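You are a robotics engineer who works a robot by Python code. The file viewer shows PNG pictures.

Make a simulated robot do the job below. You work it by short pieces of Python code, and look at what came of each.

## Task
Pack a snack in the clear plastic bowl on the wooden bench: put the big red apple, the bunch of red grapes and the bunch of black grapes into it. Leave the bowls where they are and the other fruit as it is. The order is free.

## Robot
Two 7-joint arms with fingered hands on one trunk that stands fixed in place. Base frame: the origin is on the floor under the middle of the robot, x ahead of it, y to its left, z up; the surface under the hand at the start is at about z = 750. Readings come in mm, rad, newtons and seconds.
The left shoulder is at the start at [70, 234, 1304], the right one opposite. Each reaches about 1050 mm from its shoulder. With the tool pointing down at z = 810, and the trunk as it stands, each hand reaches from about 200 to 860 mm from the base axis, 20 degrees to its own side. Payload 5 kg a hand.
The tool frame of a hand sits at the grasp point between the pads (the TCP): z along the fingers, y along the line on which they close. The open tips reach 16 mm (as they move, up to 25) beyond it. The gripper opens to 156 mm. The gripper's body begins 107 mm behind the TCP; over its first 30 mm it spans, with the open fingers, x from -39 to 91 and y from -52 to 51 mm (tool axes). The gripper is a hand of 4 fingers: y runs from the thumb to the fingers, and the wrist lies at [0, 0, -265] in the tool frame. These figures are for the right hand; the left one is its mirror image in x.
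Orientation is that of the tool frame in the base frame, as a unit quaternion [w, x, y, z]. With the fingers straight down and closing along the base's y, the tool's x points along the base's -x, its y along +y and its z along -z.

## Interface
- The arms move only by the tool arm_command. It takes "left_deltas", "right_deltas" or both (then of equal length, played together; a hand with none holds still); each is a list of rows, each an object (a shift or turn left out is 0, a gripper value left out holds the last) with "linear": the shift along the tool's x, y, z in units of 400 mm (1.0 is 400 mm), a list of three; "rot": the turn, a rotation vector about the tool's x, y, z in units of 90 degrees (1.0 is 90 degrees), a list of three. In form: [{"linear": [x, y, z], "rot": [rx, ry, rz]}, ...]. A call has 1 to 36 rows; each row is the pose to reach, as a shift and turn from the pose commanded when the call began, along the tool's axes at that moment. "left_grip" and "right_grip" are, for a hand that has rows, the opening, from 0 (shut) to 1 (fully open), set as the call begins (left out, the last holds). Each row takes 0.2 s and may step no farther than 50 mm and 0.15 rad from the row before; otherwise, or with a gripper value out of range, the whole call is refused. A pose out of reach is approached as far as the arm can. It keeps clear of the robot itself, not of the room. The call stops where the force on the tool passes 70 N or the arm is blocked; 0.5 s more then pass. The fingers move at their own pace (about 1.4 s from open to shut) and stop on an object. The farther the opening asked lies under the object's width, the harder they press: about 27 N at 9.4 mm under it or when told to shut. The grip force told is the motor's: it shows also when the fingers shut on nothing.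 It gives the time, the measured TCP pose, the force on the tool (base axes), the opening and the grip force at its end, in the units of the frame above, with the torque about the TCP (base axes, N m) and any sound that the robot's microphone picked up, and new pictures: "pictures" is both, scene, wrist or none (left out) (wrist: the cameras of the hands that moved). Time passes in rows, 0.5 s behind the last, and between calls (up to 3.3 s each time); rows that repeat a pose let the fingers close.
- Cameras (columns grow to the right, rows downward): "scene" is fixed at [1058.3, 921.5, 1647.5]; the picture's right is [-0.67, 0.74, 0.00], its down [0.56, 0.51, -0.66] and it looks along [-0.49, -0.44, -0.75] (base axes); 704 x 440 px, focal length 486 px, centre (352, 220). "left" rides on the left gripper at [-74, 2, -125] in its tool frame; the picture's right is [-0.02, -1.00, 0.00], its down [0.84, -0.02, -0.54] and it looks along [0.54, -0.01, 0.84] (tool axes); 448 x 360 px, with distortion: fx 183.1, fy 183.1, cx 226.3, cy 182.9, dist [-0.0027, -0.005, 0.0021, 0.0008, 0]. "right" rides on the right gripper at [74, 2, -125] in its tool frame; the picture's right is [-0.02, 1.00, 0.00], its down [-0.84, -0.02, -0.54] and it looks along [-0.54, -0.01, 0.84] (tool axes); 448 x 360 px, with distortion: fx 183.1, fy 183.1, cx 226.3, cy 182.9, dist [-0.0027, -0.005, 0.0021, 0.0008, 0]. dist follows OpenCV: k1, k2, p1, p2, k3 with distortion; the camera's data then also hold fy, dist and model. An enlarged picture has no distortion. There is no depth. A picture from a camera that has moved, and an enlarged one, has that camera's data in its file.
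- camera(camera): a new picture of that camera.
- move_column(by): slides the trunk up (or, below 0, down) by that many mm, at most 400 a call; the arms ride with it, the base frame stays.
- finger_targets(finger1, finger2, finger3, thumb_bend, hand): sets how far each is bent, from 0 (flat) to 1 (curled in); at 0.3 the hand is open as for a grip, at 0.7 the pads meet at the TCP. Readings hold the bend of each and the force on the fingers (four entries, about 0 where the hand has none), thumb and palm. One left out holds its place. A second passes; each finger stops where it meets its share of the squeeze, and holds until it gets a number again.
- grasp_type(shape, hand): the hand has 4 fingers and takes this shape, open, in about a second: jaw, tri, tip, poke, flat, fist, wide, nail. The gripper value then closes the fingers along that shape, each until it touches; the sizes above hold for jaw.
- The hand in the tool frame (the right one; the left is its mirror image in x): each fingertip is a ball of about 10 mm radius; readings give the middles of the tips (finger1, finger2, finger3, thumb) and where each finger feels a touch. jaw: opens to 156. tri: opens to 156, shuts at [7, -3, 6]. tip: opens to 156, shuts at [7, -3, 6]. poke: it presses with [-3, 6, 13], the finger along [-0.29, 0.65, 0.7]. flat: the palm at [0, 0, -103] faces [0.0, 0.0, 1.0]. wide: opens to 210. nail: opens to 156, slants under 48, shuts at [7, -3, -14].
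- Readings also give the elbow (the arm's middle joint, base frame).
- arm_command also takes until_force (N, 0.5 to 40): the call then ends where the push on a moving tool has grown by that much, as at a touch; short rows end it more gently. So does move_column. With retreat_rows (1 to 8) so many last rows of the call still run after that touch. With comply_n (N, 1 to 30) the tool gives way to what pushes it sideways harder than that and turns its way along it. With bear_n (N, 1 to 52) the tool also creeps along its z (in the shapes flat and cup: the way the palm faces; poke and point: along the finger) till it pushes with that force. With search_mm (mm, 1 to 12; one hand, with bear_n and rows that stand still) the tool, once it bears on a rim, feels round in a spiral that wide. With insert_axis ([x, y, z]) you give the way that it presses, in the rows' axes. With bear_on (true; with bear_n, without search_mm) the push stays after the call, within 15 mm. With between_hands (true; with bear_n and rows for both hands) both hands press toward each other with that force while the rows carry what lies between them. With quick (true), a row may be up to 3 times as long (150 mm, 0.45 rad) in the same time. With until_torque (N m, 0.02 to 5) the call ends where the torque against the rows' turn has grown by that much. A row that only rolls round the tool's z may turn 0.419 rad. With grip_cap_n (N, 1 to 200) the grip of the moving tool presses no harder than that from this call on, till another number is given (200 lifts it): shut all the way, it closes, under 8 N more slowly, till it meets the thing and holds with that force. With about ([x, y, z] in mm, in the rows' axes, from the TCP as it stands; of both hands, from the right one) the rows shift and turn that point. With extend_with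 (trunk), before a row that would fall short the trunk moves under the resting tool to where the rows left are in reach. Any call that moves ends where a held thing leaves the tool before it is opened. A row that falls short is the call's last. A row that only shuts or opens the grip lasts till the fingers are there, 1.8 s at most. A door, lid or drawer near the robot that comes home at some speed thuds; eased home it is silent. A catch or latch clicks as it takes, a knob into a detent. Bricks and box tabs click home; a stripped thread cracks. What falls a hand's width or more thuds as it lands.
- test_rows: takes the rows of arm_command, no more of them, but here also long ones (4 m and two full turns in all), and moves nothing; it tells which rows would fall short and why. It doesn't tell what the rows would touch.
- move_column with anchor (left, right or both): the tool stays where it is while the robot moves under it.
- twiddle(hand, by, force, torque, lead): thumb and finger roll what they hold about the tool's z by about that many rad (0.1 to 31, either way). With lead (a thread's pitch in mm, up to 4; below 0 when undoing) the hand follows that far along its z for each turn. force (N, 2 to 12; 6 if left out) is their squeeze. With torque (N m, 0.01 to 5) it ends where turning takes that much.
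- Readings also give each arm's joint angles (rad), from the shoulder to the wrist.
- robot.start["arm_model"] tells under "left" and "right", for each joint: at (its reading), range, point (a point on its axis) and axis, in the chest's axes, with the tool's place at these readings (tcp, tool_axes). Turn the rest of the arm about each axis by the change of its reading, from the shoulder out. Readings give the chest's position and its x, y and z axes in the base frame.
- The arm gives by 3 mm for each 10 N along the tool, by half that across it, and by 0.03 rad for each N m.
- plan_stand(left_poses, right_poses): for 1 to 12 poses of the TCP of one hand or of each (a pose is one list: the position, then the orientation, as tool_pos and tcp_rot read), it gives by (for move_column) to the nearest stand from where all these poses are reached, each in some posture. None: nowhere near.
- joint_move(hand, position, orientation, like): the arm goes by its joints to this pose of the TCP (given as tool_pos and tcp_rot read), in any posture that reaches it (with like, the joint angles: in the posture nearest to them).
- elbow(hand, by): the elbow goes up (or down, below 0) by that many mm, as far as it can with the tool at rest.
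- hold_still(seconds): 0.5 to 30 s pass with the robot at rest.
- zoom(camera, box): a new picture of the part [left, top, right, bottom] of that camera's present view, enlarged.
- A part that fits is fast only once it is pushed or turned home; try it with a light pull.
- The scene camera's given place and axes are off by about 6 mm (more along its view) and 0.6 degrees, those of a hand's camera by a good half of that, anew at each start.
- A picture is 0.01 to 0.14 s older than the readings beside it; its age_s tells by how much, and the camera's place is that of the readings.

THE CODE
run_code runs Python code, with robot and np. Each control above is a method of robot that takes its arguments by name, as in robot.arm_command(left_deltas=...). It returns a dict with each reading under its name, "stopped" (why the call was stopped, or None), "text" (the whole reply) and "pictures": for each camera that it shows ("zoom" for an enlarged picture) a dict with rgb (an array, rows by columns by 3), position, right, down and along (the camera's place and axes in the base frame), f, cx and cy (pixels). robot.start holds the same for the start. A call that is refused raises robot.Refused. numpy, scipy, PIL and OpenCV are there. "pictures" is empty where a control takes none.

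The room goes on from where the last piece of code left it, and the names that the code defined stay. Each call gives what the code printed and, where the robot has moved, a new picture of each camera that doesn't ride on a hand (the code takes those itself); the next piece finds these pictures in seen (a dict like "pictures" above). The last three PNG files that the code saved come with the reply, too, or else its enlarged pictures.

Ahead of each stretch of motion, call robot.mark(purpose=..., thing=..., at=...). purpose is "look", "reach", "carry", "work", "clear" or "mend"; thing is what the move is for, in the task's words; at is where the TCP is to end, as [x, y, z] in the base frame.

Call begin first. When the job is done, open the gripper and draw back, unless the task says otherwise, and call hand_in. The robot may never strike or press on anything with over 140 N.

Request:
begin()

```text
The code runs in /workdir/runs/start0.
time_s: 0.0
left_tool_pos: [452.1, 571.7, 1100.4]
left_tcp_rot: [0.0, -0.001, 1.0, 0.0]
left_contact_force: [0.1, 1.3, 0.2]
left_wrist_torque: [0.01, 0.02, 0.01]
left_width: 155.9
left_grip_force: 0.1
left_shape: jaw
left_bend: [0.3, 0.3, 0.3, 0.3]
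left_finger forces: [0.1, 0.0, 0.0, 0.1, 0.0, 0.0]
left_fingertips: [[-21.8, 88.0, 6.5], [22.3, 87.7, 5.7], [22.4, -87.9, 5.5], [-22.2, -88.3, 5.9]]
left_joint angles: [0.162, 2.288, -0.621, 1.758, -0.876, 1.141, -1.833]
left_elbow: [59.6, 509.8, 1521.0]
right_tool_pos: [529.2, 81.7, 1082.4]
right_tcp_rot: [0.001, 0.0, 1.0, 0.0]
right_contact_force: [0.5, -0.8, 0.2]
right_wrist_torque: [0.06, -0.01, -0.02]
right_width: 155.8
right_grip_force: 0.1
right_shape: jaw
right_bend: [0.3, 0.3, 0.3, 0.3]
right_finger forces: [0.1, 0.1, 0.0, 0.0, 0.0, 0.1]
right_fingertips: [[22.5, 86.8, 6.0], [-22.4, 86.7, 6.0], [-21.8, -86.8, 6.4], [22.9, -87.0, 5.8]]
right_joint angles: [1.351, 0.342, -1.279, 1.906, 1.438, -1.84, -0.054]
right_elbow: [408.3, -321.5, 1238.8]
trunk travel left (down, up): [-690.0, 250.0]
chest position: [-0.8, 0.1, 1304.1]
chest axes: [[1.0, 0.0004, -0.0001], [-0.0004, 1.0, -0.0002], [0.0001, 0.0002, 1.0]]
at 0 s; pictures: scene
```

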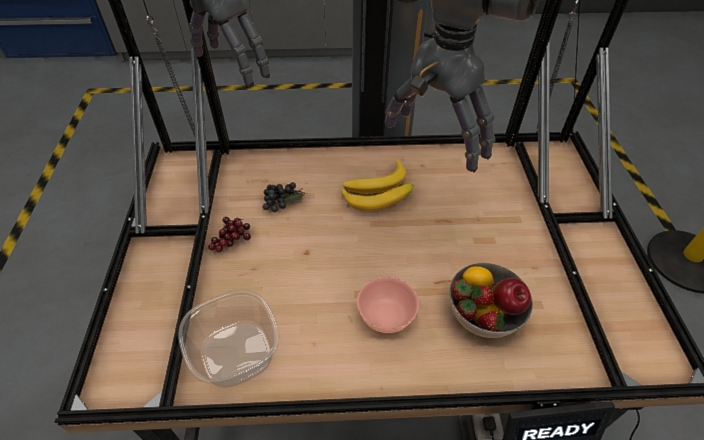

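```python
import numpy as np, json
from PIL import Image
print(robot.start.keys())
print(robot.start['arm_model'])
p=robot.start['pictures']['scene']
print({k:v for k,v in p.items() if k!='rgb'})
def save(pic,name,s=1):
    im=Image.fromarray(np.asarray(pic['rgb']).astype(np.uint8))
    if s!=1: im=im.resize((int(im.width*s),int(im.height*s)),Image.LANCZOS)
    im.save(name)
r=robot.camera(camera='scene'); S0=r['pictures']['scene']; save(S0,'scene.png',2)
r=robot.camera(camera='left'); L0=r['pictures']['left']; save(L0,'left.png',2)
print({k:v for k,v in L0.items() if k!='rgb'})
r=robot.camera(camera='right'); R0=r['pictures']['right']; save(R0,'right.png',2)
print({k:v for k,v in R0.items() if k!='rgb'})
```

```text
dict_keys(['stopped', 'text', 'time_s', 'left_tool_pos', 'left_tcp_rot', 'left_contact_force', 'left_wrist_torque', 'left_width', 'left_grip_force', 'left_shape', 'left_bend', 'left_finger forces', 'left_fingertips', 'left_joint angles', 'left_elbow', 'right_tool_pos', 'right_tcp_rot', 'right_contact_force', 'right_wrist_torque', 'right_width', 'right_grip_force', 'right_shape', 'right_bend', 'right_finger forces', 'right_fingertips', 'right_joint angles', 'right_elbow', 'trunk travel left (down, up)', 'chest position', 'chest axes', 'pictures', 'arm_model'])
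{'left': {'at': [0.16214, 2.28848, -0.62116, 1.7572, -0.87616, 1.1411, -1.8326], 'range': [[-1.15192, 2.96706], [-0.40143, 2.56563], [-2.56563, 2.56563], [0.03491, 2.51327], [-2.86234, 2.86234], [-2.00713, 2.00713], [-3.00197, 3.00197]], 'point': [[69.8, 156.7, 0.1], [69.8, 233.3, 0.1], [58.6, 312.7, 68.6], [61.2, 510.5, 218.4], [181.8, 569.2, 181.2], [451.7, 571.6, 61.6], [451.7, 571.6, 6.6]], 'axis': [[0.0, -1.0, -0.0002], [0.9869, 0.0, 0.1615], [0.1062, -0.7532, -0.6491], [-0.4753, 0.535, -0.6985], [-0.8779, -0.2365, 0.4162], [-0.2601, 0.9656, 0.0001], [-0.0004, -0.0002, 1.0]], 'slides': [False, False, False, False, False, False, False], 'tcp': [451.8, 571.7, -203.1], 'tool_axes': [[-1.0, -0.0013, -0.0004], [-0.0013, 1.0, 0.0002], [0.0004, 0.0002, -1.0]]}, 'right': {'at': [1.35019, 0.34208, -1.28002, 1.90607, 1.43815, -1.83923, -0.0548], 'range': [[-1.15192, 2.96706], [-0.40143, 2.56563], [-2.56563, 2.56563], [0.03491, 2.51327], [-2.86234, 2.86234], [-2.00713, 2.00713], [-3.00197, 3.00197]], 'point': [[69.8, -157.3, 0.1], [69.8, -233.9, 0.0], [166.7, -269.2, -21.7], [405.2, -322.1, -65.5], [444.9, -192.6, -33.7], [527.9, 80.3, 42.9], [528.0, 80.3, -12.1]], 'axis': [[0.0, -1.0, -0.0002], [-0.2186, 0.0002, -0.9758], [0.9193, -0.3354, -0.206], [0.1156, -0.2703, 0.9558], [0.0529, 0.9626, 0.2658], [0.9985, -0.0554, 0.0018], [0.0019, 0.0006, -1.0]], 'slides': [False, False, False, False, False, False, False], 'tcp': [528.4, 80.4, -221.8], 'tool_axes': [[-1.0, 0.0007, -0.0019], [0.0007, 1.0, 0.0006], [0.0019, 0.0006, -1.0]]}}
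{'position': array([1058.3,  921.5, 1647.5]), 'right': array([-0.6709,  0.7416,  0.    ]), 'down': array([ 0.5591,  0.5058, -0.6569]), 'along': array([-0.4871, -0.4407, -0.754 ]), 'f': 486.2, 'cx': 352.0, 'cy': 220.0, 'age_s': 0.028}
{'position': array([ 525. ,  575. , 1225.8]), 'right': array([ 2.620e-02, -9.997e-01,  6.000e-04]), 'down': array([-0.8383, -0.0216,  0.5448]), 'along': array([-0.5445, -0.0148, -0.8386]), 'f': 183.1, 'cx': 226.3, 'cy': 182.9, 'fy': 183.1, 'dist': array([-0.0027, -0.005 ,  0.0021,  0.0008,  0.    ]), 'model': 'radial', 'age_s': 0.032}
{'position': array([ 454.1,   82.5, 1207. ]), 'right': array([ 0.0241,  0.9997, -0.    ]), 'down': array([ 0.8368, -0.0202,  0.5471]), 'along': array([ 0.547 , -0.0132, -0.8371]), 'f': 183.1, 'cx': 226.3, 'cy': 182.9, 'fy': 183.1, 'dist': array([-0.0027, -0.005 ,  0.0021,  0.0008,  0.    ]), 'model': 'radial', 'age_s': 0.028}
at 0 s; pictures: scene.png, left.png, right.png
```

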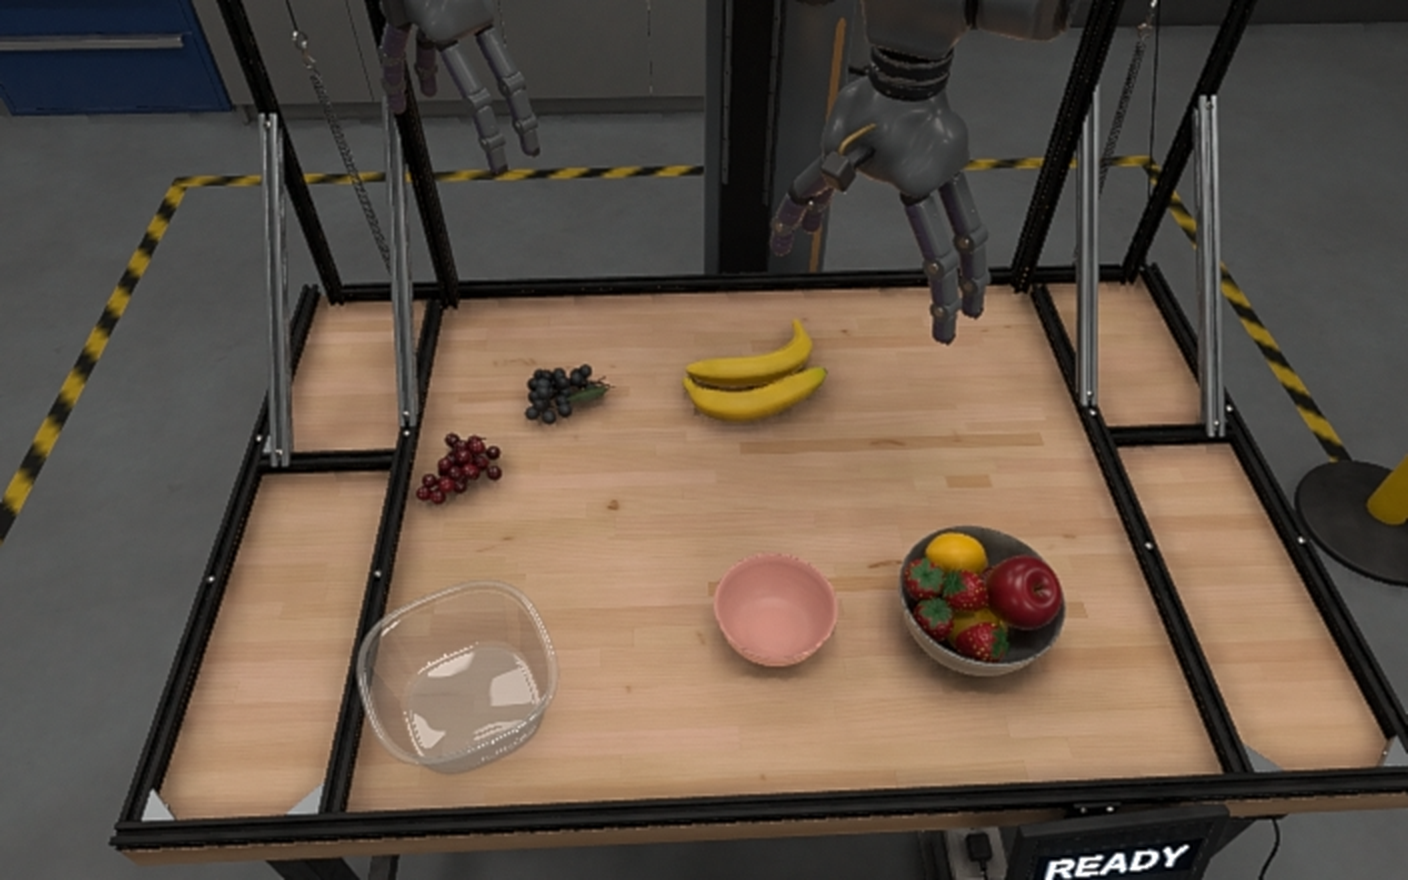

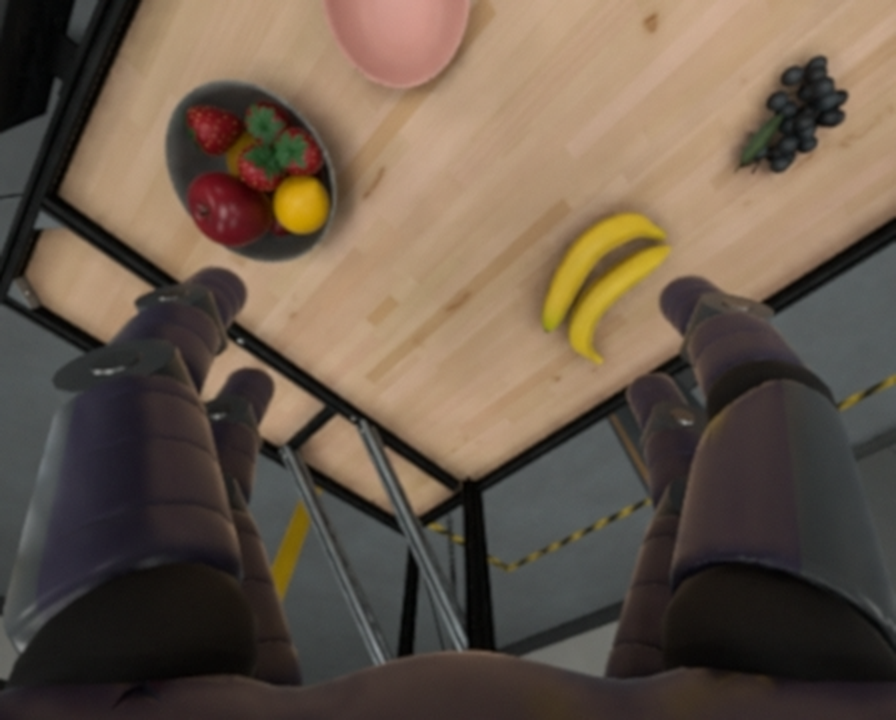

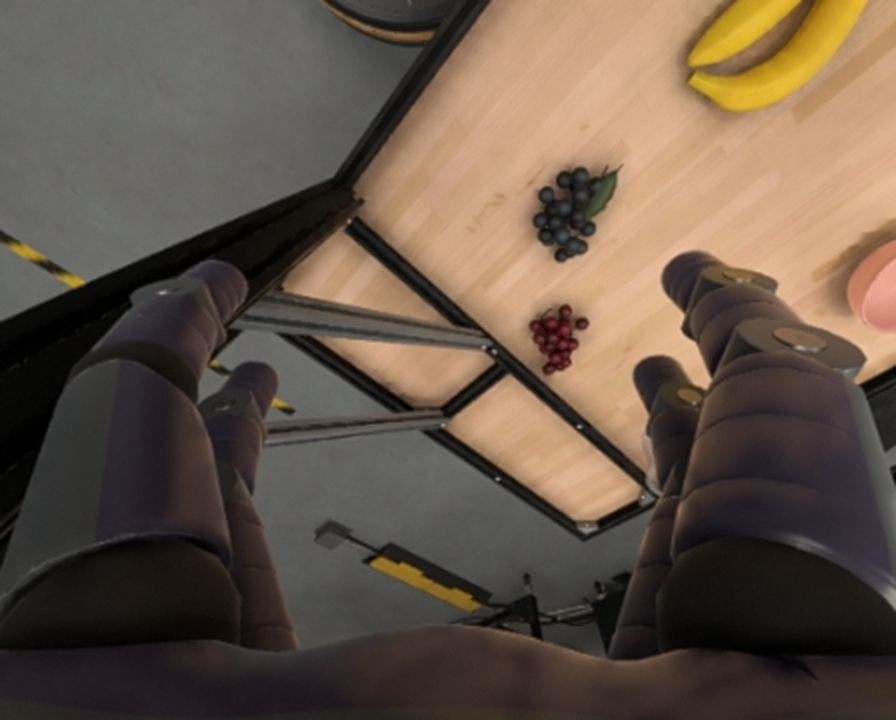

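```python
Z={}
def zoom(cam,box,name):
    r=robot.zoom(camera=cam,box=box); p=r['pictures']['zoom']; Z[name]=p; save(p,name+'.png')
    print(name,p['rgb'].shape,{k:v for k,v in p.items() if k!='rgb'})
    return p
zoom('scene',[435,250,555,350],'s_apple')
zoom('scene',[195,170,325,270],'s_grapes')
zoom('scene',[165,280,295,400],'s_clear')
```

```text
s_apple (440, 704, 3) {'position': array([1058.3,  921.5, 1647.5]), 'right': array([-0.6709,  0.7416,  0.    ]), 'down': array([ 0.5591,  0.5058, -0.6569]), 'along': array([-0.4871, -0.4407, -0.754 ]), 'f': 2139.3, 'cx': -277.2, 'cy': -132.0, 'age_s': 0.028}
s_grapes (440, 704, 3) {'position': array([1058.3,  921.5, 1647.5]), 'right': array([-0.6709,  0.7416,  0.    ]), 'down': array([ 0.5591,  0.5058, -0.6569]), 'along': array([-0.4871, -0.4407, -0.754 ]), 'f': 2139.3, 'cx': 756.8, 'cy': 220.0, 'age_s': 0.028}
s_clear (440, 704, 3) {'position': array([1058.3,  921.5, 1647.5]), 'right': array([-0.6709,  0.7416,  0.    ]), 'down': array([ 0.5591,  0.5058, -0.6569]), 'along': array([-0.4871, -0.4407, -0.754 ]), 'f': 1782.7, 'cx': 799.3, 'cy': -220.0, 'age_s': 0.028}
at 0 s; pictures: s_apple.png, s_grapes.png, s_clear.png
```

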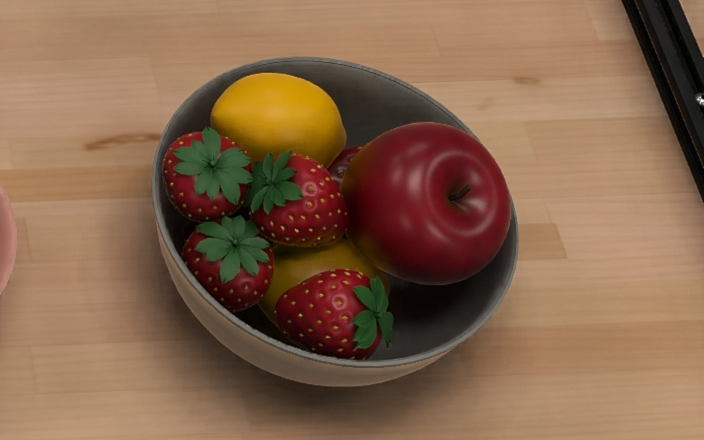

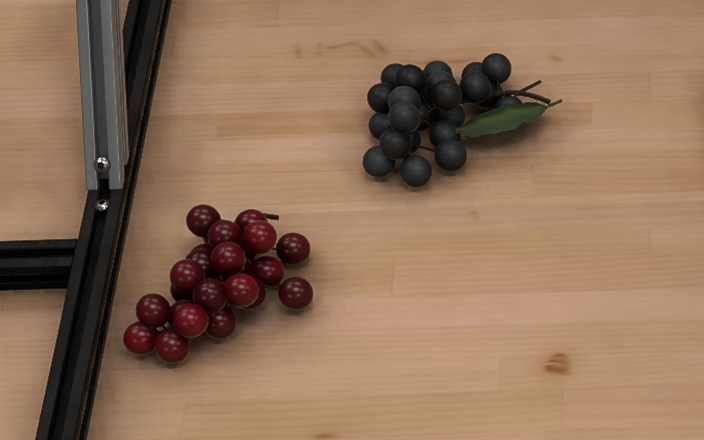

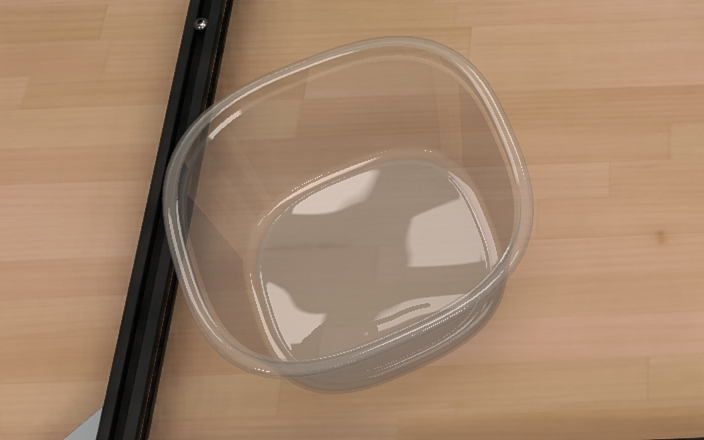

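```python
zoom('left',[70,30,180,140],'l_apple')
zoom('right',[240,70,340,200],'r_grapes')
zoom('left',[355,15,440,100],'l_black')
```

```text
l_apple (358, 448, 3) {'position': array([ 525. ,  575. , 1225.8]), 'right': array([ 2.620e-02, -9.997e-01,  6.000e-04]), 'down': array([-0.8383, -0.0216,  0.5448]), 'along': array([-0.5445, -0.0148, -0.8386]), 'f': 577.7, 'cx': 548.9, 'cy': 494.1, 'age_s': 0.032}
r_grapes (358, 448, 3) {'position': array([ 454.1,   82.5, 1207. ]), 'right': array([ 0.0241,  0.9997, -0.    ]), 'down': array([ 0.8368, -0.0202,  0.5471]), 'along': array([ 0.547 , -0.0132, -0.8371]), 'f': 500.8, 'cx': 48.8, 'cy': 311.6, 'age_s': 0.028}
l_black (358, 448, 3) {'position': array([ 525. ,  575. , 1225.8]), 'right': array([ 2.620e-02, -9.997e-01,  6.000e-04]), 'down': array([-0.8383, -0.0216,  0.5448]), 'along': array([-0.5445, -0.0148, -0.8386]), 'f': 715.7, 'cx': -461.7, 'cy': 685.2, 'age_s': 0.032}
at 0 s; pictures: l_apple.png, r_grapes.png, l_black.png
```

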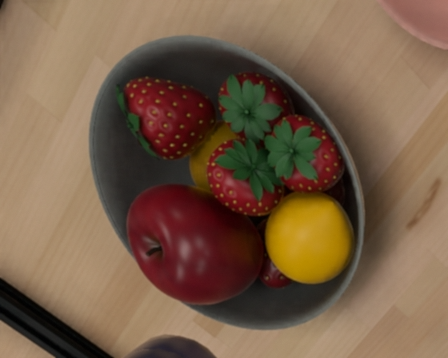

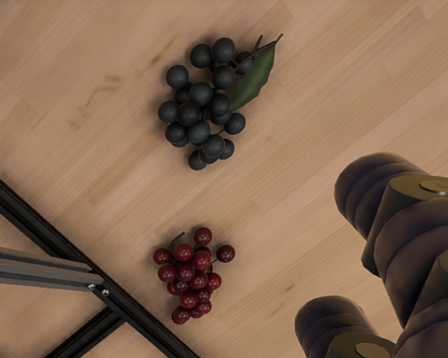

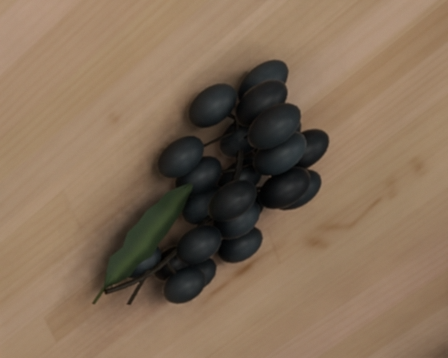

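```python
import cv2
from scipy.spatial.transform import Rotation as Rot
from scipy.optimize import least_squares
np.set_printoptions(precision=1,suppress=True,linewidth=150)
def ray(p,u,v):
    if 'dist' in p and p['dist'] is not None:
        K=np.array([[p['f'],0,p['cx']],[0,p.get('fy',p['f']),p['cy']],[0,0,1.]])
        x,y=cv2.undistortPoints(np.array([[[u,v]]],float),K,np.array(p['dist'],float))[0,0]
    else:
        x=(u-p['cx'])/p['f']; y=(v-p['cy'])/p['f']
    d=np.array(p['along'])+x*np.array(p['right'])+y*np.array(p['down'])
    return np.array(p['position'],float),d/np.linalg.norm(d)
def onz(p,u,v,z):
    o,d=ray(p,u,v); return o+d*(z-o[2])/d[2]
def tri(*obs):
    A=np.zeros((3,3));b=np.zeros(3);rs=[]
    for p,u,v in obs:
        o,d=ray(p,u,v);M=np.eye(3)-np.outer(d,d);A+=M;b+=M@o;rs.append((o,M))
    X=np.linalg.solve(A,b)
    return X,[round(float(np.linalg.norm(M@(X-o))),1) for o,M in rs]
def proj(p,X):
    X=np.asarray(X,float)-p['position']
    z=X@p['along'];x=X@p['right']/z;y=X@p['down']/z
    if 'dist' in p:
        k1,k2,p1,p2,k3=p['dist'];r2=x*x+y*y;k=1+k1*r2+k2*r2*r2
        x,y=x*k+2*p1*x*y+p2*(r2+2*x*x),y*k+p1*(r2+2*y*y)+2*p2*x*y
    return np.array([p['cx']+p['f']*x,p['cy']+p['f']*y]).T
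print('apple centre',tri((Z['s_apple'],426,203),(Z['l_apple'],195,243)))
print('apple stem tip',tri((Z['s_apple'],468,186),(Z['l_apple'],148,253)))
print('apple stem base',tri((Z['s_apple'],450,199),(Z['l_apple'],160,248)))
print('lemon',tri((Z['s_apple'],278,122),(Z['l_apple'],310,238)))
print('straw1 leaf',tri((Z['s_apple'],212,166),(Z['l_apple'],293,151)))
print('straw2 leaf',tri((Z['s_apple'],268,184),(Z['l_apple'],251,167)))
print('straw3 leaf',tri((Z['s_apple'],234,243),(Z['l_apple'],250,111)))
print('straw4 ',tri((Z['s_apple'],330,313),(Z['l_apple'],168,117)))
print('straw2 ',tri((Z['s_apple'],298,199),(Z['l_apple'],246,177)))
print('knot',tri((S0,306.5,252.5),(L0,325.5,11)))
print('leaf stem tip',tri((Z['s_grapes'],562,101),(Z['r_grapes'],282,34),(Z['l_black'],94,303)))
print('stem tip',tri((Z['s_grapes'],541,82),(Z['r_grapes'],262,35),(Z['l_black'],129,304)))
print('red stem tip',tri((Z['s_grapes'],279,217),(Z['r_grapes'],184,233)))
print('red g',tri((Z['s_grapes'],295,293),(Z['r_grapes'],225,254)))
print('red g',tri((Z['s_grapes'],293,248),(Z['r_grapes'],203,236)))
print('red g',tri((Z['s_grapes'],203,220),(Z['r_grapes'],162,257)))
print('red g',tri((Z['s_grapes'],140,338),(Z['r_grapes'],181,316)))
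print('banana tip',tri((S0,398.5,160.5),(L0,300,181)))
for nm,(u,v) in dict(postL=(225,151),postR=(511,144),strutL=(203,214),strutR=(545,202),frontL=(168,405),frontR=(618,385)).items():
    print(nm,onz(S0,u,v,760))
```

```text
apple centre (array([450.9, 807.5, 810.9]), [2.0, 2.0])
apple stem tip (array([450.5, 821.3, 840.2]), [3.1, 3.1])
apple stem base (array([452.8, 818.1, 829.8]), [4.5, 4.5])
lemon (array([455. , 732.2, 806.1]), [1.8, 1.8])
straw1 leaf (array([506.3, 726.7, 821. ]), [2.3, 2.3])
straw2 leaf (array([498.2, 752.1, 823.8]), [3.3, 3.3])
straw3 leaf (array([525.5, 753.7, 807.3]), [1.9, 1.9])
straw4  (array([522.5, 805.1, 802.7]), [3.8, 3.8])
straw2  (array([490.3, 763.2, 812.8]), [1.3, 1.3])
knot (array([620.6, 382.9, 745. ]), [0.1, 0.1])
leaf stem tip (array([493.3, 260.3, 765.6]), [2.7, 3.1, 2.6])
stem tip (array([493.4, 243.5, 769.9]), [2.8, 3.2, 2.7])
red stem tip (array([659.3, 207.5, 760.5]), [1.2, 1.2])
red g (array([685.8, 252.5, 755.6]), [1.7, 1.7])
red g (array([665.9, 227.4, 755.7]), [2.1, 2.1])
red g (array([687.1, 185.2, 764. ]), [6.1, 6.1])
red g (array([760.2, 216.8, 756. ]), [2.6, 2.6])
banana tip (array([218.5, 334.1, 734. ]), [2.0, 2.0])
postL [532.9 -27.  760. ]
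postR [-23.5 543.7 760. ]
strutL [715.2 119.3 760. ]
strutR [116.8 720.8 760. ]
frontL [1040.2  454.   760. ]
frontR [ 454.7 1045.7  760. ]
at 0 s; pictures: none, as the robot has not moved
```

```python
def fit_circle(obs):
    # obs: list of (pic,[(u,v)...]); horizontal circle
    def res(q):
        out=[]
        for p,pts in obs:
            for u,v in pts:
                X=onz(p,u,v,q[2]); out.append(np.hypot(X[0]-q[0],X[1]-q[1])-q[3])
        return out
    s=least_squares(res,[480,770,810,85]); return s.x,np.round(s.fun,1)
sa=[(154,180),(165,130),(200,87),(250,64),(305,57),(370,69),(430,97),(480,143),(510,195),(518,245),(505,295),(470,337),(420,361),(360,366),(290,351),(230,315),(180,260),(160,220)]
la=[(90,140),(100,90),(130,53),(180,36),(230,46),(280,75),(325,120),(355,175),(365,230),(352,283),(320,315),(270,329),(220,321),(125,250),(100,195)]
print(fit_circle([(Z['s_apple'],sa),(Z['l_apple'],la)]))
for z in (790,800,810,820):
    for p,pts in ((Z['s_apple'],sa),(Z['l_apple'],la)):
        P=np.array([onz(p,u,v,z)[:2] for u,v in pts]).astype(np.float32)
        print(z,cv2.fitEllipse(P))
sc=[(164,200),(175,150),(205,110),(260,80),(330,52),(395,37),(445,46),(485,80),(515,140),(533,200),(525,245),(495,290),(430,330),(360,360),(290,377),(240,370),(205,335),(178,270)]
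for z in (800,820,840):
    P=np.array([onz(Z['s_clear'],u,v,z)[:2] for u,v in sc]).astype(np.float32)
    print('clear rim',z,cv2.minAreaRect(P))
sb=[(250,270),(262,220),(300,190),(380,158),(430,152),(470,185),(500,250),(503,295),(480,330),(420,368),(335,392),(290,375),(262,325)]
P=np.array([onz(Z['s_clear'],u,v,750)[:2] for u,v in sb]).astype(np.float32)
print('clear base',cv2.minAreaRect(P))
zoom('scene',[100,0,300,250],'s_frameL')
zoom('scene',[380,0,680,250],'s_frameR')
zoom('right',[0,60,330,300],'r_frame')
```

```text
(array([477.5, 776.8, 809.2,  82.7]), array([ 1.7,  1.8,  1.5, -0.1, -1.1, -2.9, -3.4, -4.3, -3.9, -3.4, -2.6, -1.1,  0.1,  0.5,  1.1,  0.4,  0.6,  1.6,  2.2,  1.2,  0.2, -0.8, -2.7,
       -4. , -3.1, -1.1,  1. ,  2.6,  2.6,  2.9,  3.8,  5.9,  2.8]))
790 ((466.5217590332031, 771.8560180664062), (165.74392700195312, 169.0997772216797), 159.98094177246094)
790 ((472.28302001953125, 788.3432006835938), (173.8016815185547, 177.27804565429688), 155.0543975830078)
800 ((473.4229736328125, 773.6011352539062), (163.81103515625, 167.1278076171875), 159.98098754882812)
800 ((473.4927062988281, 783.44775390625), (169.8135986328125, 173.2101593017578), 155.0540771484375)
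810 ((480.32415771484375, 775.3462524414062), (161.878173828125, 165.15576171875), 159.98097229003906)
810 ((474.7023620605469, 778.5523071289062), (165.82546997070312, 169.14227294921875), 155.05404663085938)
820 ((487.2253723144531, 777.0913696289062), (159.94528198242188, 163.18377685546875), 159.9804229736328)
820 ((475.9120178222656, 773.6568603515625), (161.83738708496094, 165.0743865966797), 155.0539093017578)
clear rim 800 ((883.657470703125, 444.52935791015625), (179.35202026367188, 179.64663696289062), 69.1329116821289)
clear rim 820 ((887.7786254882812, 455.7852783203125), (175.1195068359375, 175.4072723388672), 69.13287353515625)
clear rim 840 ((891.9000854492188, 467.041259765625), (170.88702392578125, 171.16786193847656), 69.13282775878906)
clear base ((890.3507690429688, 461.9671630859375), (127.03718566894531, 127.33907318115234), 67.82392120361328)
s_frameL (440, 704, 3) {'position': array([1058.3,  921.5, 1647.5]), 'right': array([-0.7,  0.7,  0. ]), 'down': array([ 0.6,  0.5, -0.7]), 'along': array([-0.5, -0.4, -0.8]), 'f': 855.7, 'cx': 619.5, 'cy': 387.2, 'age_s': 0.028}
s_frameR (440, 704, 3) {'position': array([1058.3,  921.5, 1647.5]), 'right': array([-0.7,  0.7,  0. ]), 'down': array([ 0.6,  0.5, -0.7]), 'along': array([-0.5, -0.4, -0.8]), 'f': 855.7, 'cx': 84.5, 'cy': 387.2, 'age_s': 0.028}
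r_frame (358, 448, 3) {'position': array([ 454.1,   82.5, 1207. ]), 'right': array([ 0.,  1., -0.]), 'down': array([ 0.8, -0. ,  0.5]), 'along': array([ 0.5, -0. , -0.8]), 'f': 242.2, 'cx': 310.0, 'cy': 184.8, 'age_s': 0.028}
at 0 s; pictures: s_frameL.png, s_frameR.png, r_frame.png
```

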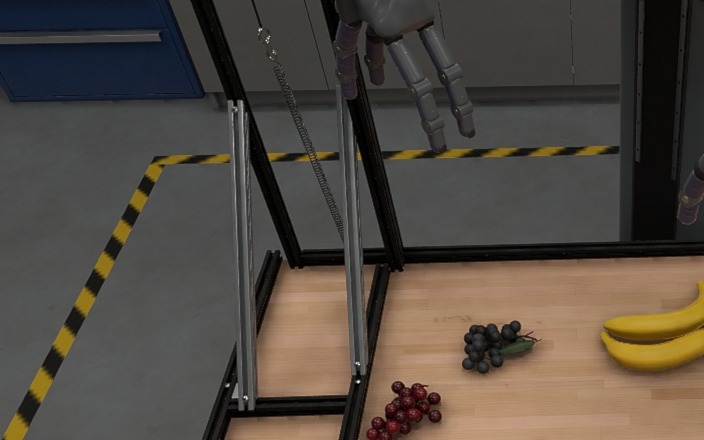

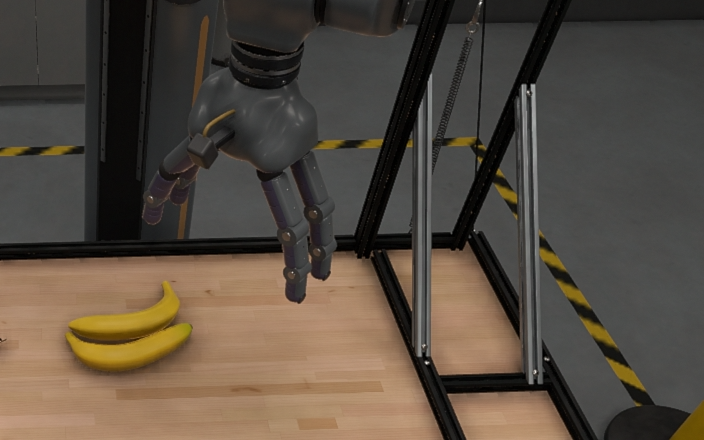

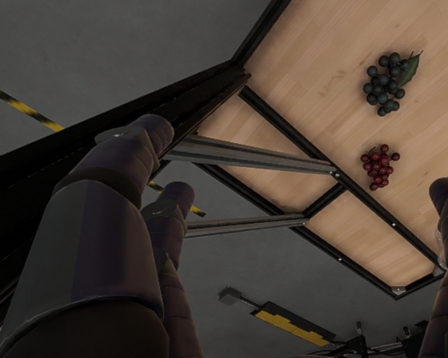

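```python
np.set_printoptions(precision=2,suppress=True,linewidth=150)
def zsave(cam,box,name,s=2):
    r=robot.zoom(camera=cam,box=box); p=r['pictures']['zoom']; Z[name]=p
    a=np.asarray(p['rgb']).astype(float)/255
    im=Image.fromarray((a**0.7*255).astype(np.uint8)); im=im.resize((im.width*s,im.height*s),Image.LANCZOS); im.save(name+'.png')
    return p
zsave('scene',[432,262,549,335],'s_apple2')
zsave('left',[78,38,176,134],'l_apple2')
# top-down rectified views at a given height
def ortho(p,c,half,z,n=700,g=0.7):
    xs=np.linspace(half,-half,n); ys=np.linspace(half,-half,n)
    X,Y=np.meshgrid(c[0]+xs,c[1]+ys,indexing='ij')
    P=np.stack([X.ravel(),Y.ravel(),np.full(X.size,z)],1)
    uv=proj(p,P).reshape(n,n,2).astype(np.float32)
    im=cv2.remap(np.asarray(p['rgb']).astype(np.uint8),uv[...,0],uv[...,1],cv2.INTER_CUBIC)
    im=((im/255.)**g*255).astype(np.uint8).copy()
    for x in range(int(np.ceil((c[0]-half)/20))*20,int(c[0]+half)+1,20):
        r=int((c[0]+half-x)/(2*half)*(n-1)); cv2.line(im,(0,r),(12,r),(0,255,255),1); cv2.putText(im,str(x),(14,r+4),0,0.4,(0,255,255),1)
        for y in range(int(np.ceil((c[1]-half)/20))*20,int(c[1]+half)+1,20):
            q=int((c[1]+half-y)/(2*half)*(n-1)); cv2.circle(im,(q,r),1,(0,255,255),-1)
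    for y in range(int(np.ceil((c[1]-half)/20))*20,int(c[1]+half)+1,20):
        q=int((c[1]+half-y)/(2*half)*(n-1)); cv2.putText(im,str(y),(q-12,12),0,0.4,(0,255,255),1)
    return im
Image.fromarray(np.hstack([ortho(Z['s_apple2'],(477,777),110,811),ortho(Z['l_apple2'],(477,777),110,811)])).save('o.png')
```

```text
at 0 s; pictures: s_apple2.png, l_apple2.png, o.png
```

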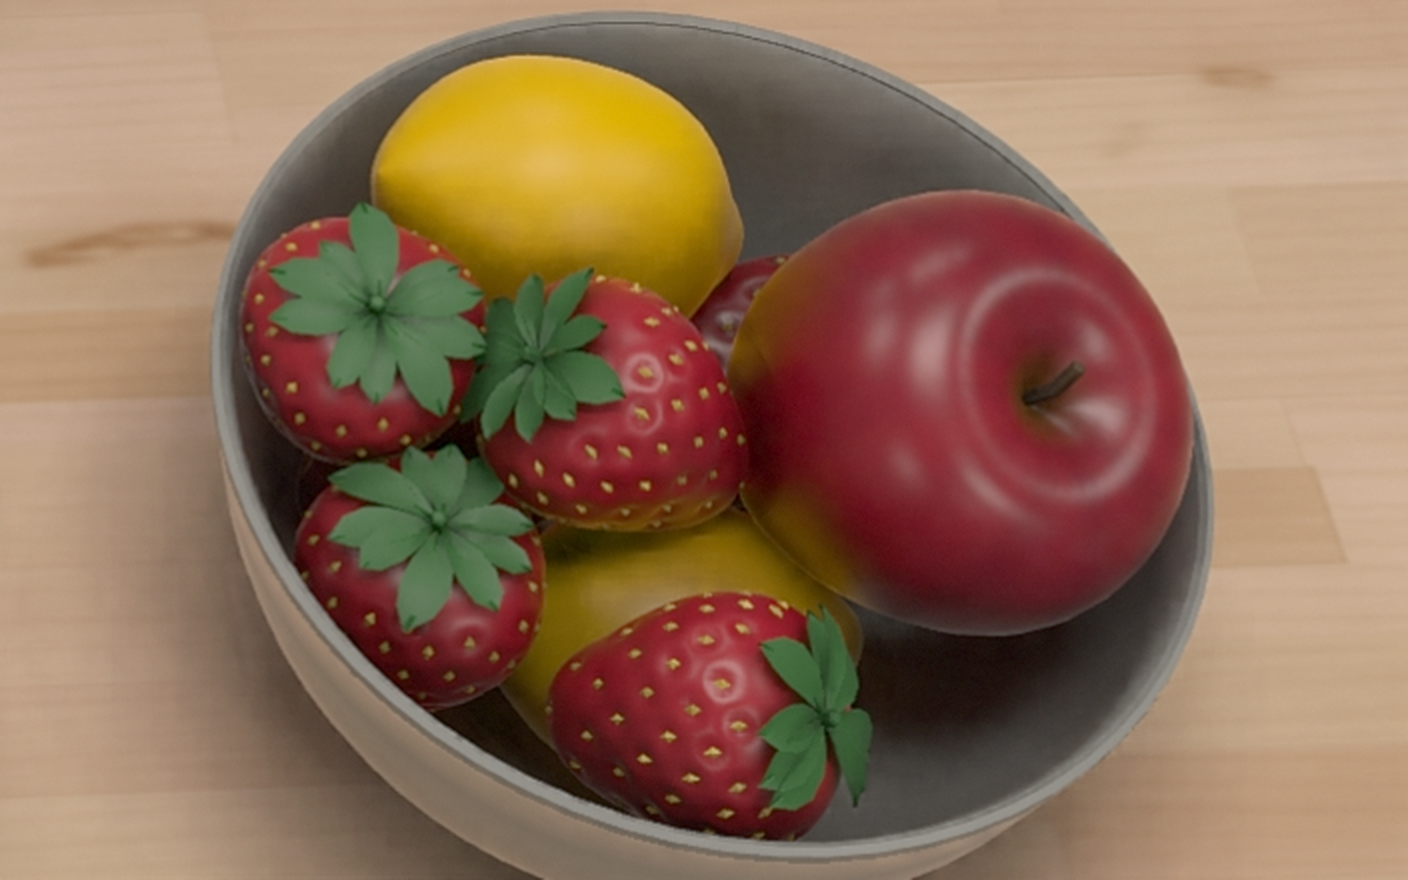

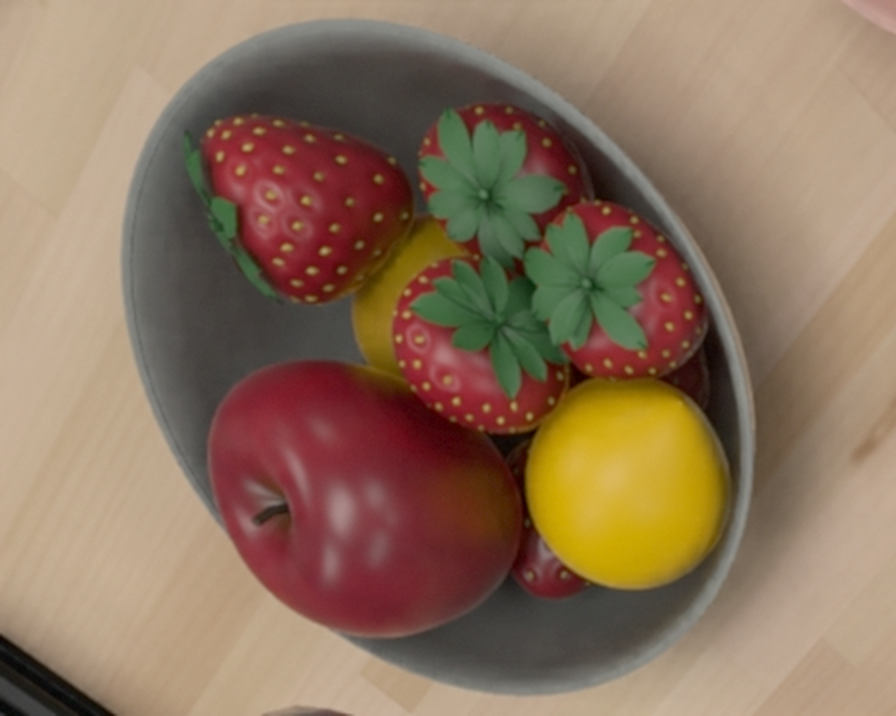

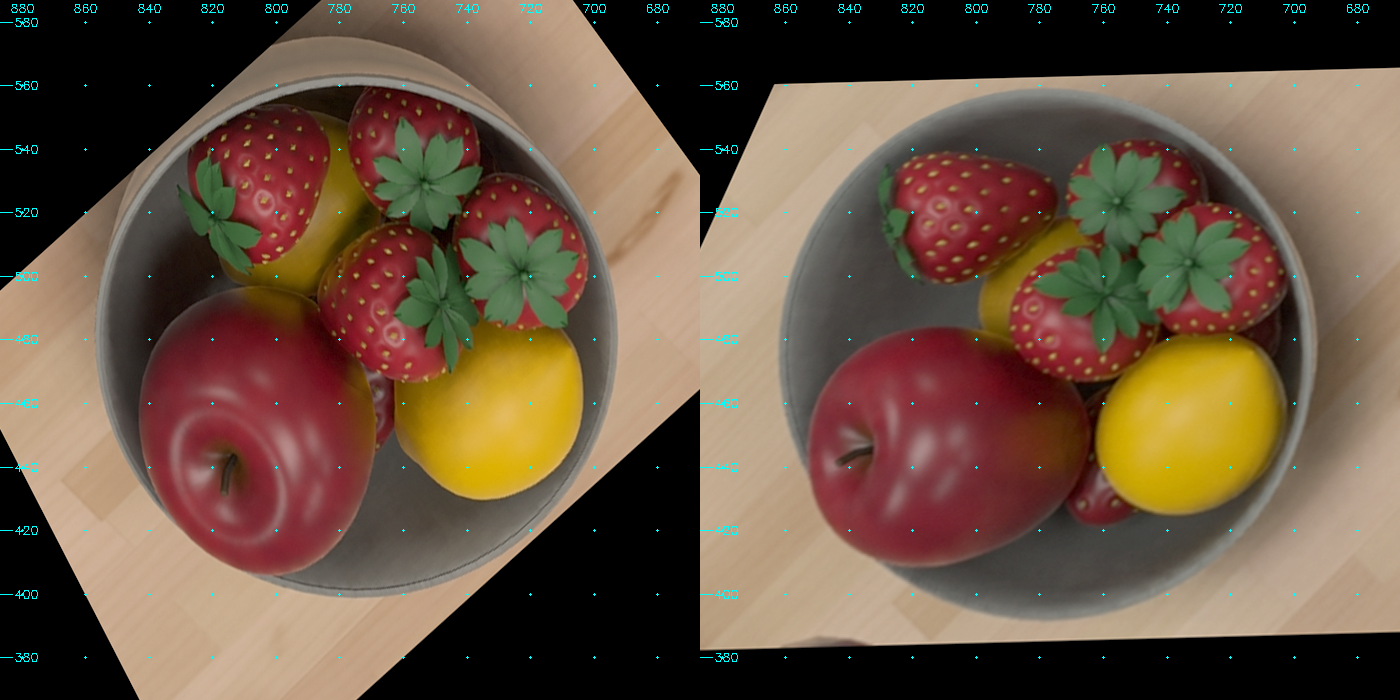

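```python
zsave('scene',[195,205,270,262],'s_red')
zsave('right',[250,140,310,200],'r_red')
zsave('scene',[250,172,320,222],'s_black')
zsave('right',[255,75,325,140],'r_black')
Image.fromarray(np.hstack([ortho(Z['s_red'],(705,215),90,770),ortho(Z['r_red'],(705,215),90,770)])).save('o_red.png')
Image.fromarray(np.hstack([ortho(Z['s_black'],(555,235),90,770),ortho(Z['r_black'],(555,235),90,770)])).save('o_black.png')
Image.fromarray(ortho(Z['l_black'],(555,235),90,770)).save('o_black2.png')
```

```text
at 0 s; pictures: o_red.png, o_black.png, o_black2.png
```

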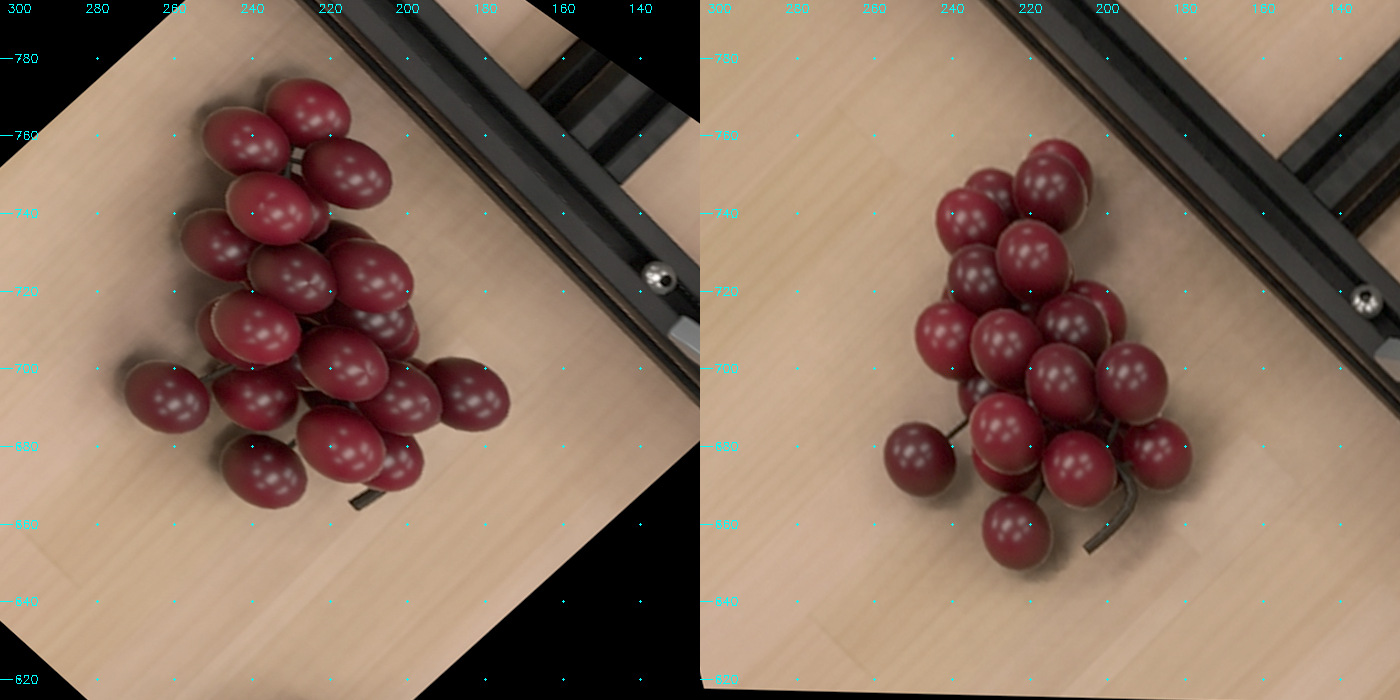

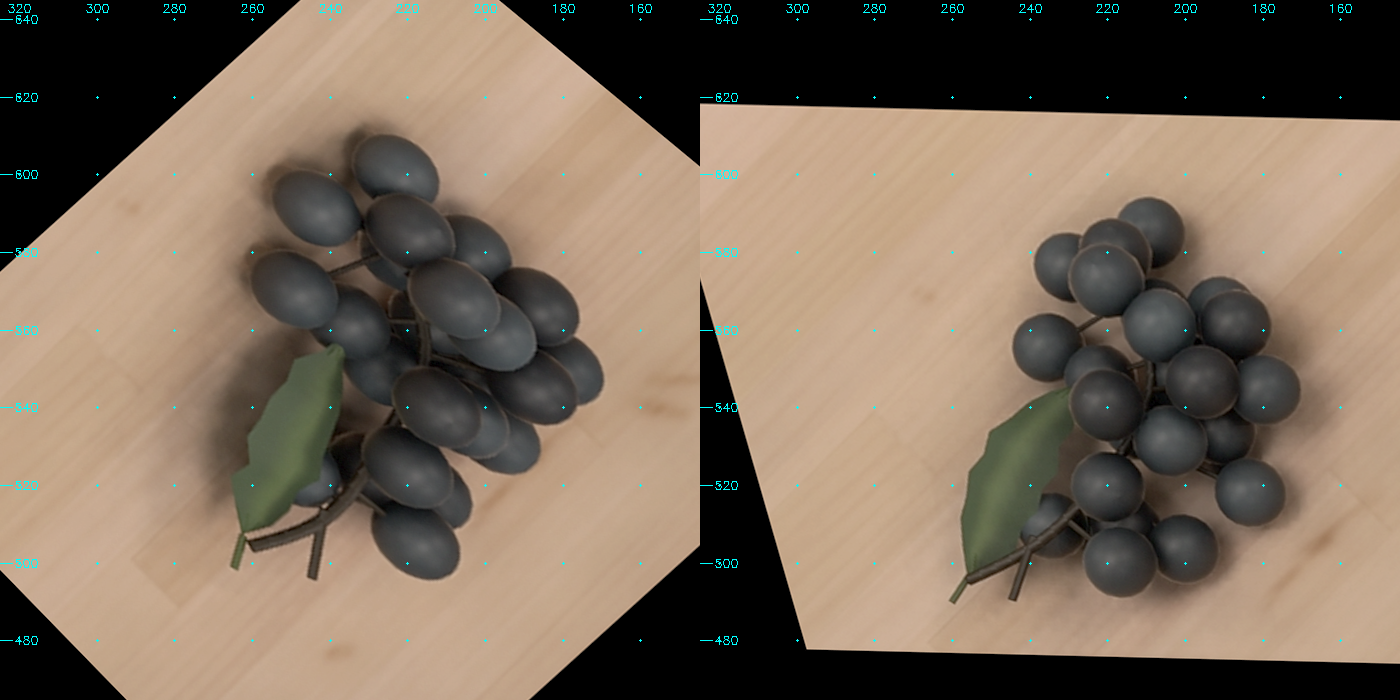

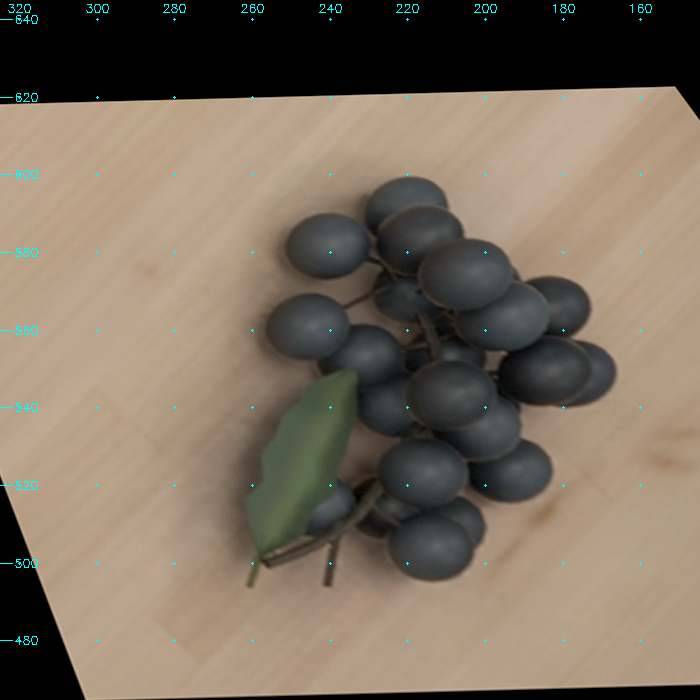

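```python
def o2uv(p,c,half,z,col,row,n=700):
    X=np.array([c[0]+half-row/(n-1)*2*half,c[1]+half-col/(n-1)*2*half,z]); return proj(p,X)
B={'g1':[(396,172),(450,230),(406,208)],'g2':[(317,208),(368,267),(327,245)],'g3':[(294,290),(346,347),(307,326)],
'g4':[(410,231),(415,252),(420,241)],'g5':[(455,298),(407,280),(465,274)],'g6':[(492,332),(459,325),(502,316)],
'g7':[(537,306),(520,311),(550,308)],'g8':[(532,388),(502,381),(545,370)],'g9':[(563,372),(566,389),(574,373)],
'g10':[(436,407),(406,404),(452,395)],'g11':[(466,420),(470,440),(477,426)],'g12':[(500,438),(550,492),(510,469)],
'g13':[(408,467),(407,486),(422,472)],'g14':[(415,541),(419,561),(431,546)],'g15':[(430,495),(484,548),(447,527)],'g16':[(350,323),(398,378),(361,356)],
'st1':[(234,569),(252,602),(250,587)],'st2':[(313,578),(314,600),(328,586)]}
OB={}
for k,v in B.items():
    obs=[(Z[n],*o2uv(Z[n],(555,235),90,770,*q)) for n,q in zip(('s_black','r_black','l_black'),v)]
    OB[k]=obs; print(k,*tri(*obs))
Sr=[(167,397),(264,472),(341,444),(468,394),(398,397),(344,363),(256,327),(292,278),(370,276),(269,208),(347,173),(308,114),(246,143),(223,244),(256,398),(388,460),(378,322),(355,506)]
Rr=[(219,459),(317,532),(307,432),(456,453),(431,382),(379,468),(361,382),(307,348),(250,339),(374,327),(283,280),(333,259),(270,221),(350,188),(358,174),(294,200),(392,315),(307,460),(290,400),(388,549)]
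for i,a in enumerate(Sr):
    out=[]
    for j,b in enumerate(Rr):
        X,e=tri((Z['s_red'],*o2uv(Z['s_red'],(705,215),90,770,*a)),(Z['r_red'],*o2uv(Z['r_red'],(705,215),90,770,*b)))
        if e[0]<3.5 and 750<X[2]<805: out.append((j,np.round(X).tolist(),e[0]))
    print(i,out)
```

```text
g1 [592.24 211.95 756.65] [1.4, 2.6, 1.8]
g2 [582.56 233.2  757.14] [1.9, 3.0, 1.7]
g3 [561.17 238.96 757.4 ] [2.0, 2.9, 1.9]
g4 [582.66 217.46 768.27] [1.8, 2.3, 1.6]
g5 [572.38 215.78 780.52] [1.6, 2.5, 1.8]
g6 [561.96 203.69 777.23] [1.5, 2.6, 1.8]
g7 [565.68 188.81 773.54] [2.3, 2.1, 1.9]
g8 [547.88 193.01 777.19] [1.4, 2.6, 2.2]
g9 [547.5  178.58 769.27] [1.2, 2.6, 2.1]
g10 [542.1  217.   777.02] [2.1, 2.8, 2.3]
g11 [534.33 203.22 768.8 ] [1.6, 2.6, 1.9]
g12 [522.91 185.15 757.43] [1.6, 2.9, 2.0]
g13 [522.51 218.86 770.1 ] [2.1, 2.9, 2.2]
g14 [503.24 216.15 769.43] [2.0, 2.8, 2.4]
g15 [507.82 202.63 757.56] [2.0, 2.7, 2.4]
g16 [553.   225.01 758.04] [1.9, 3.0, 1.9]
st1 [492.99 260.23 765.83] [2.5, 3.0, 2.2]
st2 [493.29 242.79 769.68] [2.4, 3.1, 2.2]
0 [(0, [686.0, 253.0, 756.0], 1.9)]
1 [(0, [675.0, 244.0, 777.0], 2.4), (1, [666.0, 227.0, 756.0], 1.6)]
2 [(2, [682.0, 223.0, 776.0], 1.6), (5, [678.0, 210.0, 762.0], 0.8), (8, [692.0, 234.0, 793.0], 2.5), (18, [686.0, 226.0, 781.0], 0.0)]
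3 [(4, [695.0, 191.0, 776.0], 2.0), (9, [701.0, 202.0, 789.0], 1.6), (11, [707.0, 210.0, 802.0], 1.2), (16, [702.0, 199.0, 789.0], 0.9)]
4 [(3, [686.0, 191.0, 755.0], 0.5), (6, [694.0, 209.0, 776.0], 1.6), (7, [698.0, 219.0, 787.0], 2.8), (10, [705.0, 224.0, 797.0], 1.4)]
5 [(6, [700.0, 213.0, 765.0], 0.4), (7, [703.0, 223.0, 776.0], 1.6), (10, [710.0, 228.0, 787.0], 2.7)]
6 [(7, [709.0, 230.0, 761.0], 2.2), (8, [710.0, 240.0, 769.0], 1.7)]
7 [(9, [719.0, 215.0, 753.0], 2.3), (10, [723.0, 231.0, 771.0], 0.9), (12, [729.0, 234.0, 779.0], 3.4)]
8 [(11, [726.0, 216.0, 777.0], 1.5), (12, [729.0, 227.0, 788.0], 3.2), (15, [731.0, 224.0, 788.0], 0.6), (16, [720.0, 205.0, 762.0], 1.8)]
9 [(11, [737.0, 224.0, 756.0], 0.6), (12, [740.0, 235.0, 768.0], 1.1), (15, [742.0, 232.0, 768.0], 2.8)]
10 [(13, [749.0, 215.0, 768.0], 1.1), (14, [750.0, 214.0, 768.0], 0.8)]
11 [(13, [759.0, 217.0, 756.0], 3.3), (14, [760.0, 216.0, 757.0], 1.2)]
12 [(15, [753.0, 233.0, 757.0], 1.3)]
13 [(10, [729.0, 237.0, 758.0], 1.6)]
14 [(2, [689.0, 230.0, 759.0], 0.9), (17, [685.0, 230.0, 756.0], 1.9), (18, [692.0, 233.0, 765.0], 2.6)]
15 [(5, [676.0, 206.0, 770.0], 1.5), (8, [690.0, 230.0, 800.0], 0.2), (18, [683.0, 223.0, 789.0], 2.2)]
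16 [(4, [706.0, 197.0, 756.0], 1.2), (9, [712.0, 208.0, 770.0], 0.8), (11, [718.0, 216.0, 783.0], 2.0), (12, [722.0, 227.0, 794.0], 0.4), (16, [713.0, 205.0, 769.0], 1.8)]
17 [(2, [673.0, 223.0, 785.0], 3.1), (17, [670.0, 222.0, 781.0], 0.5), (19, [659.0, 207.0, 760.0], 1.5)]
at 0 s; pictures: none, as the robot has not moved
```

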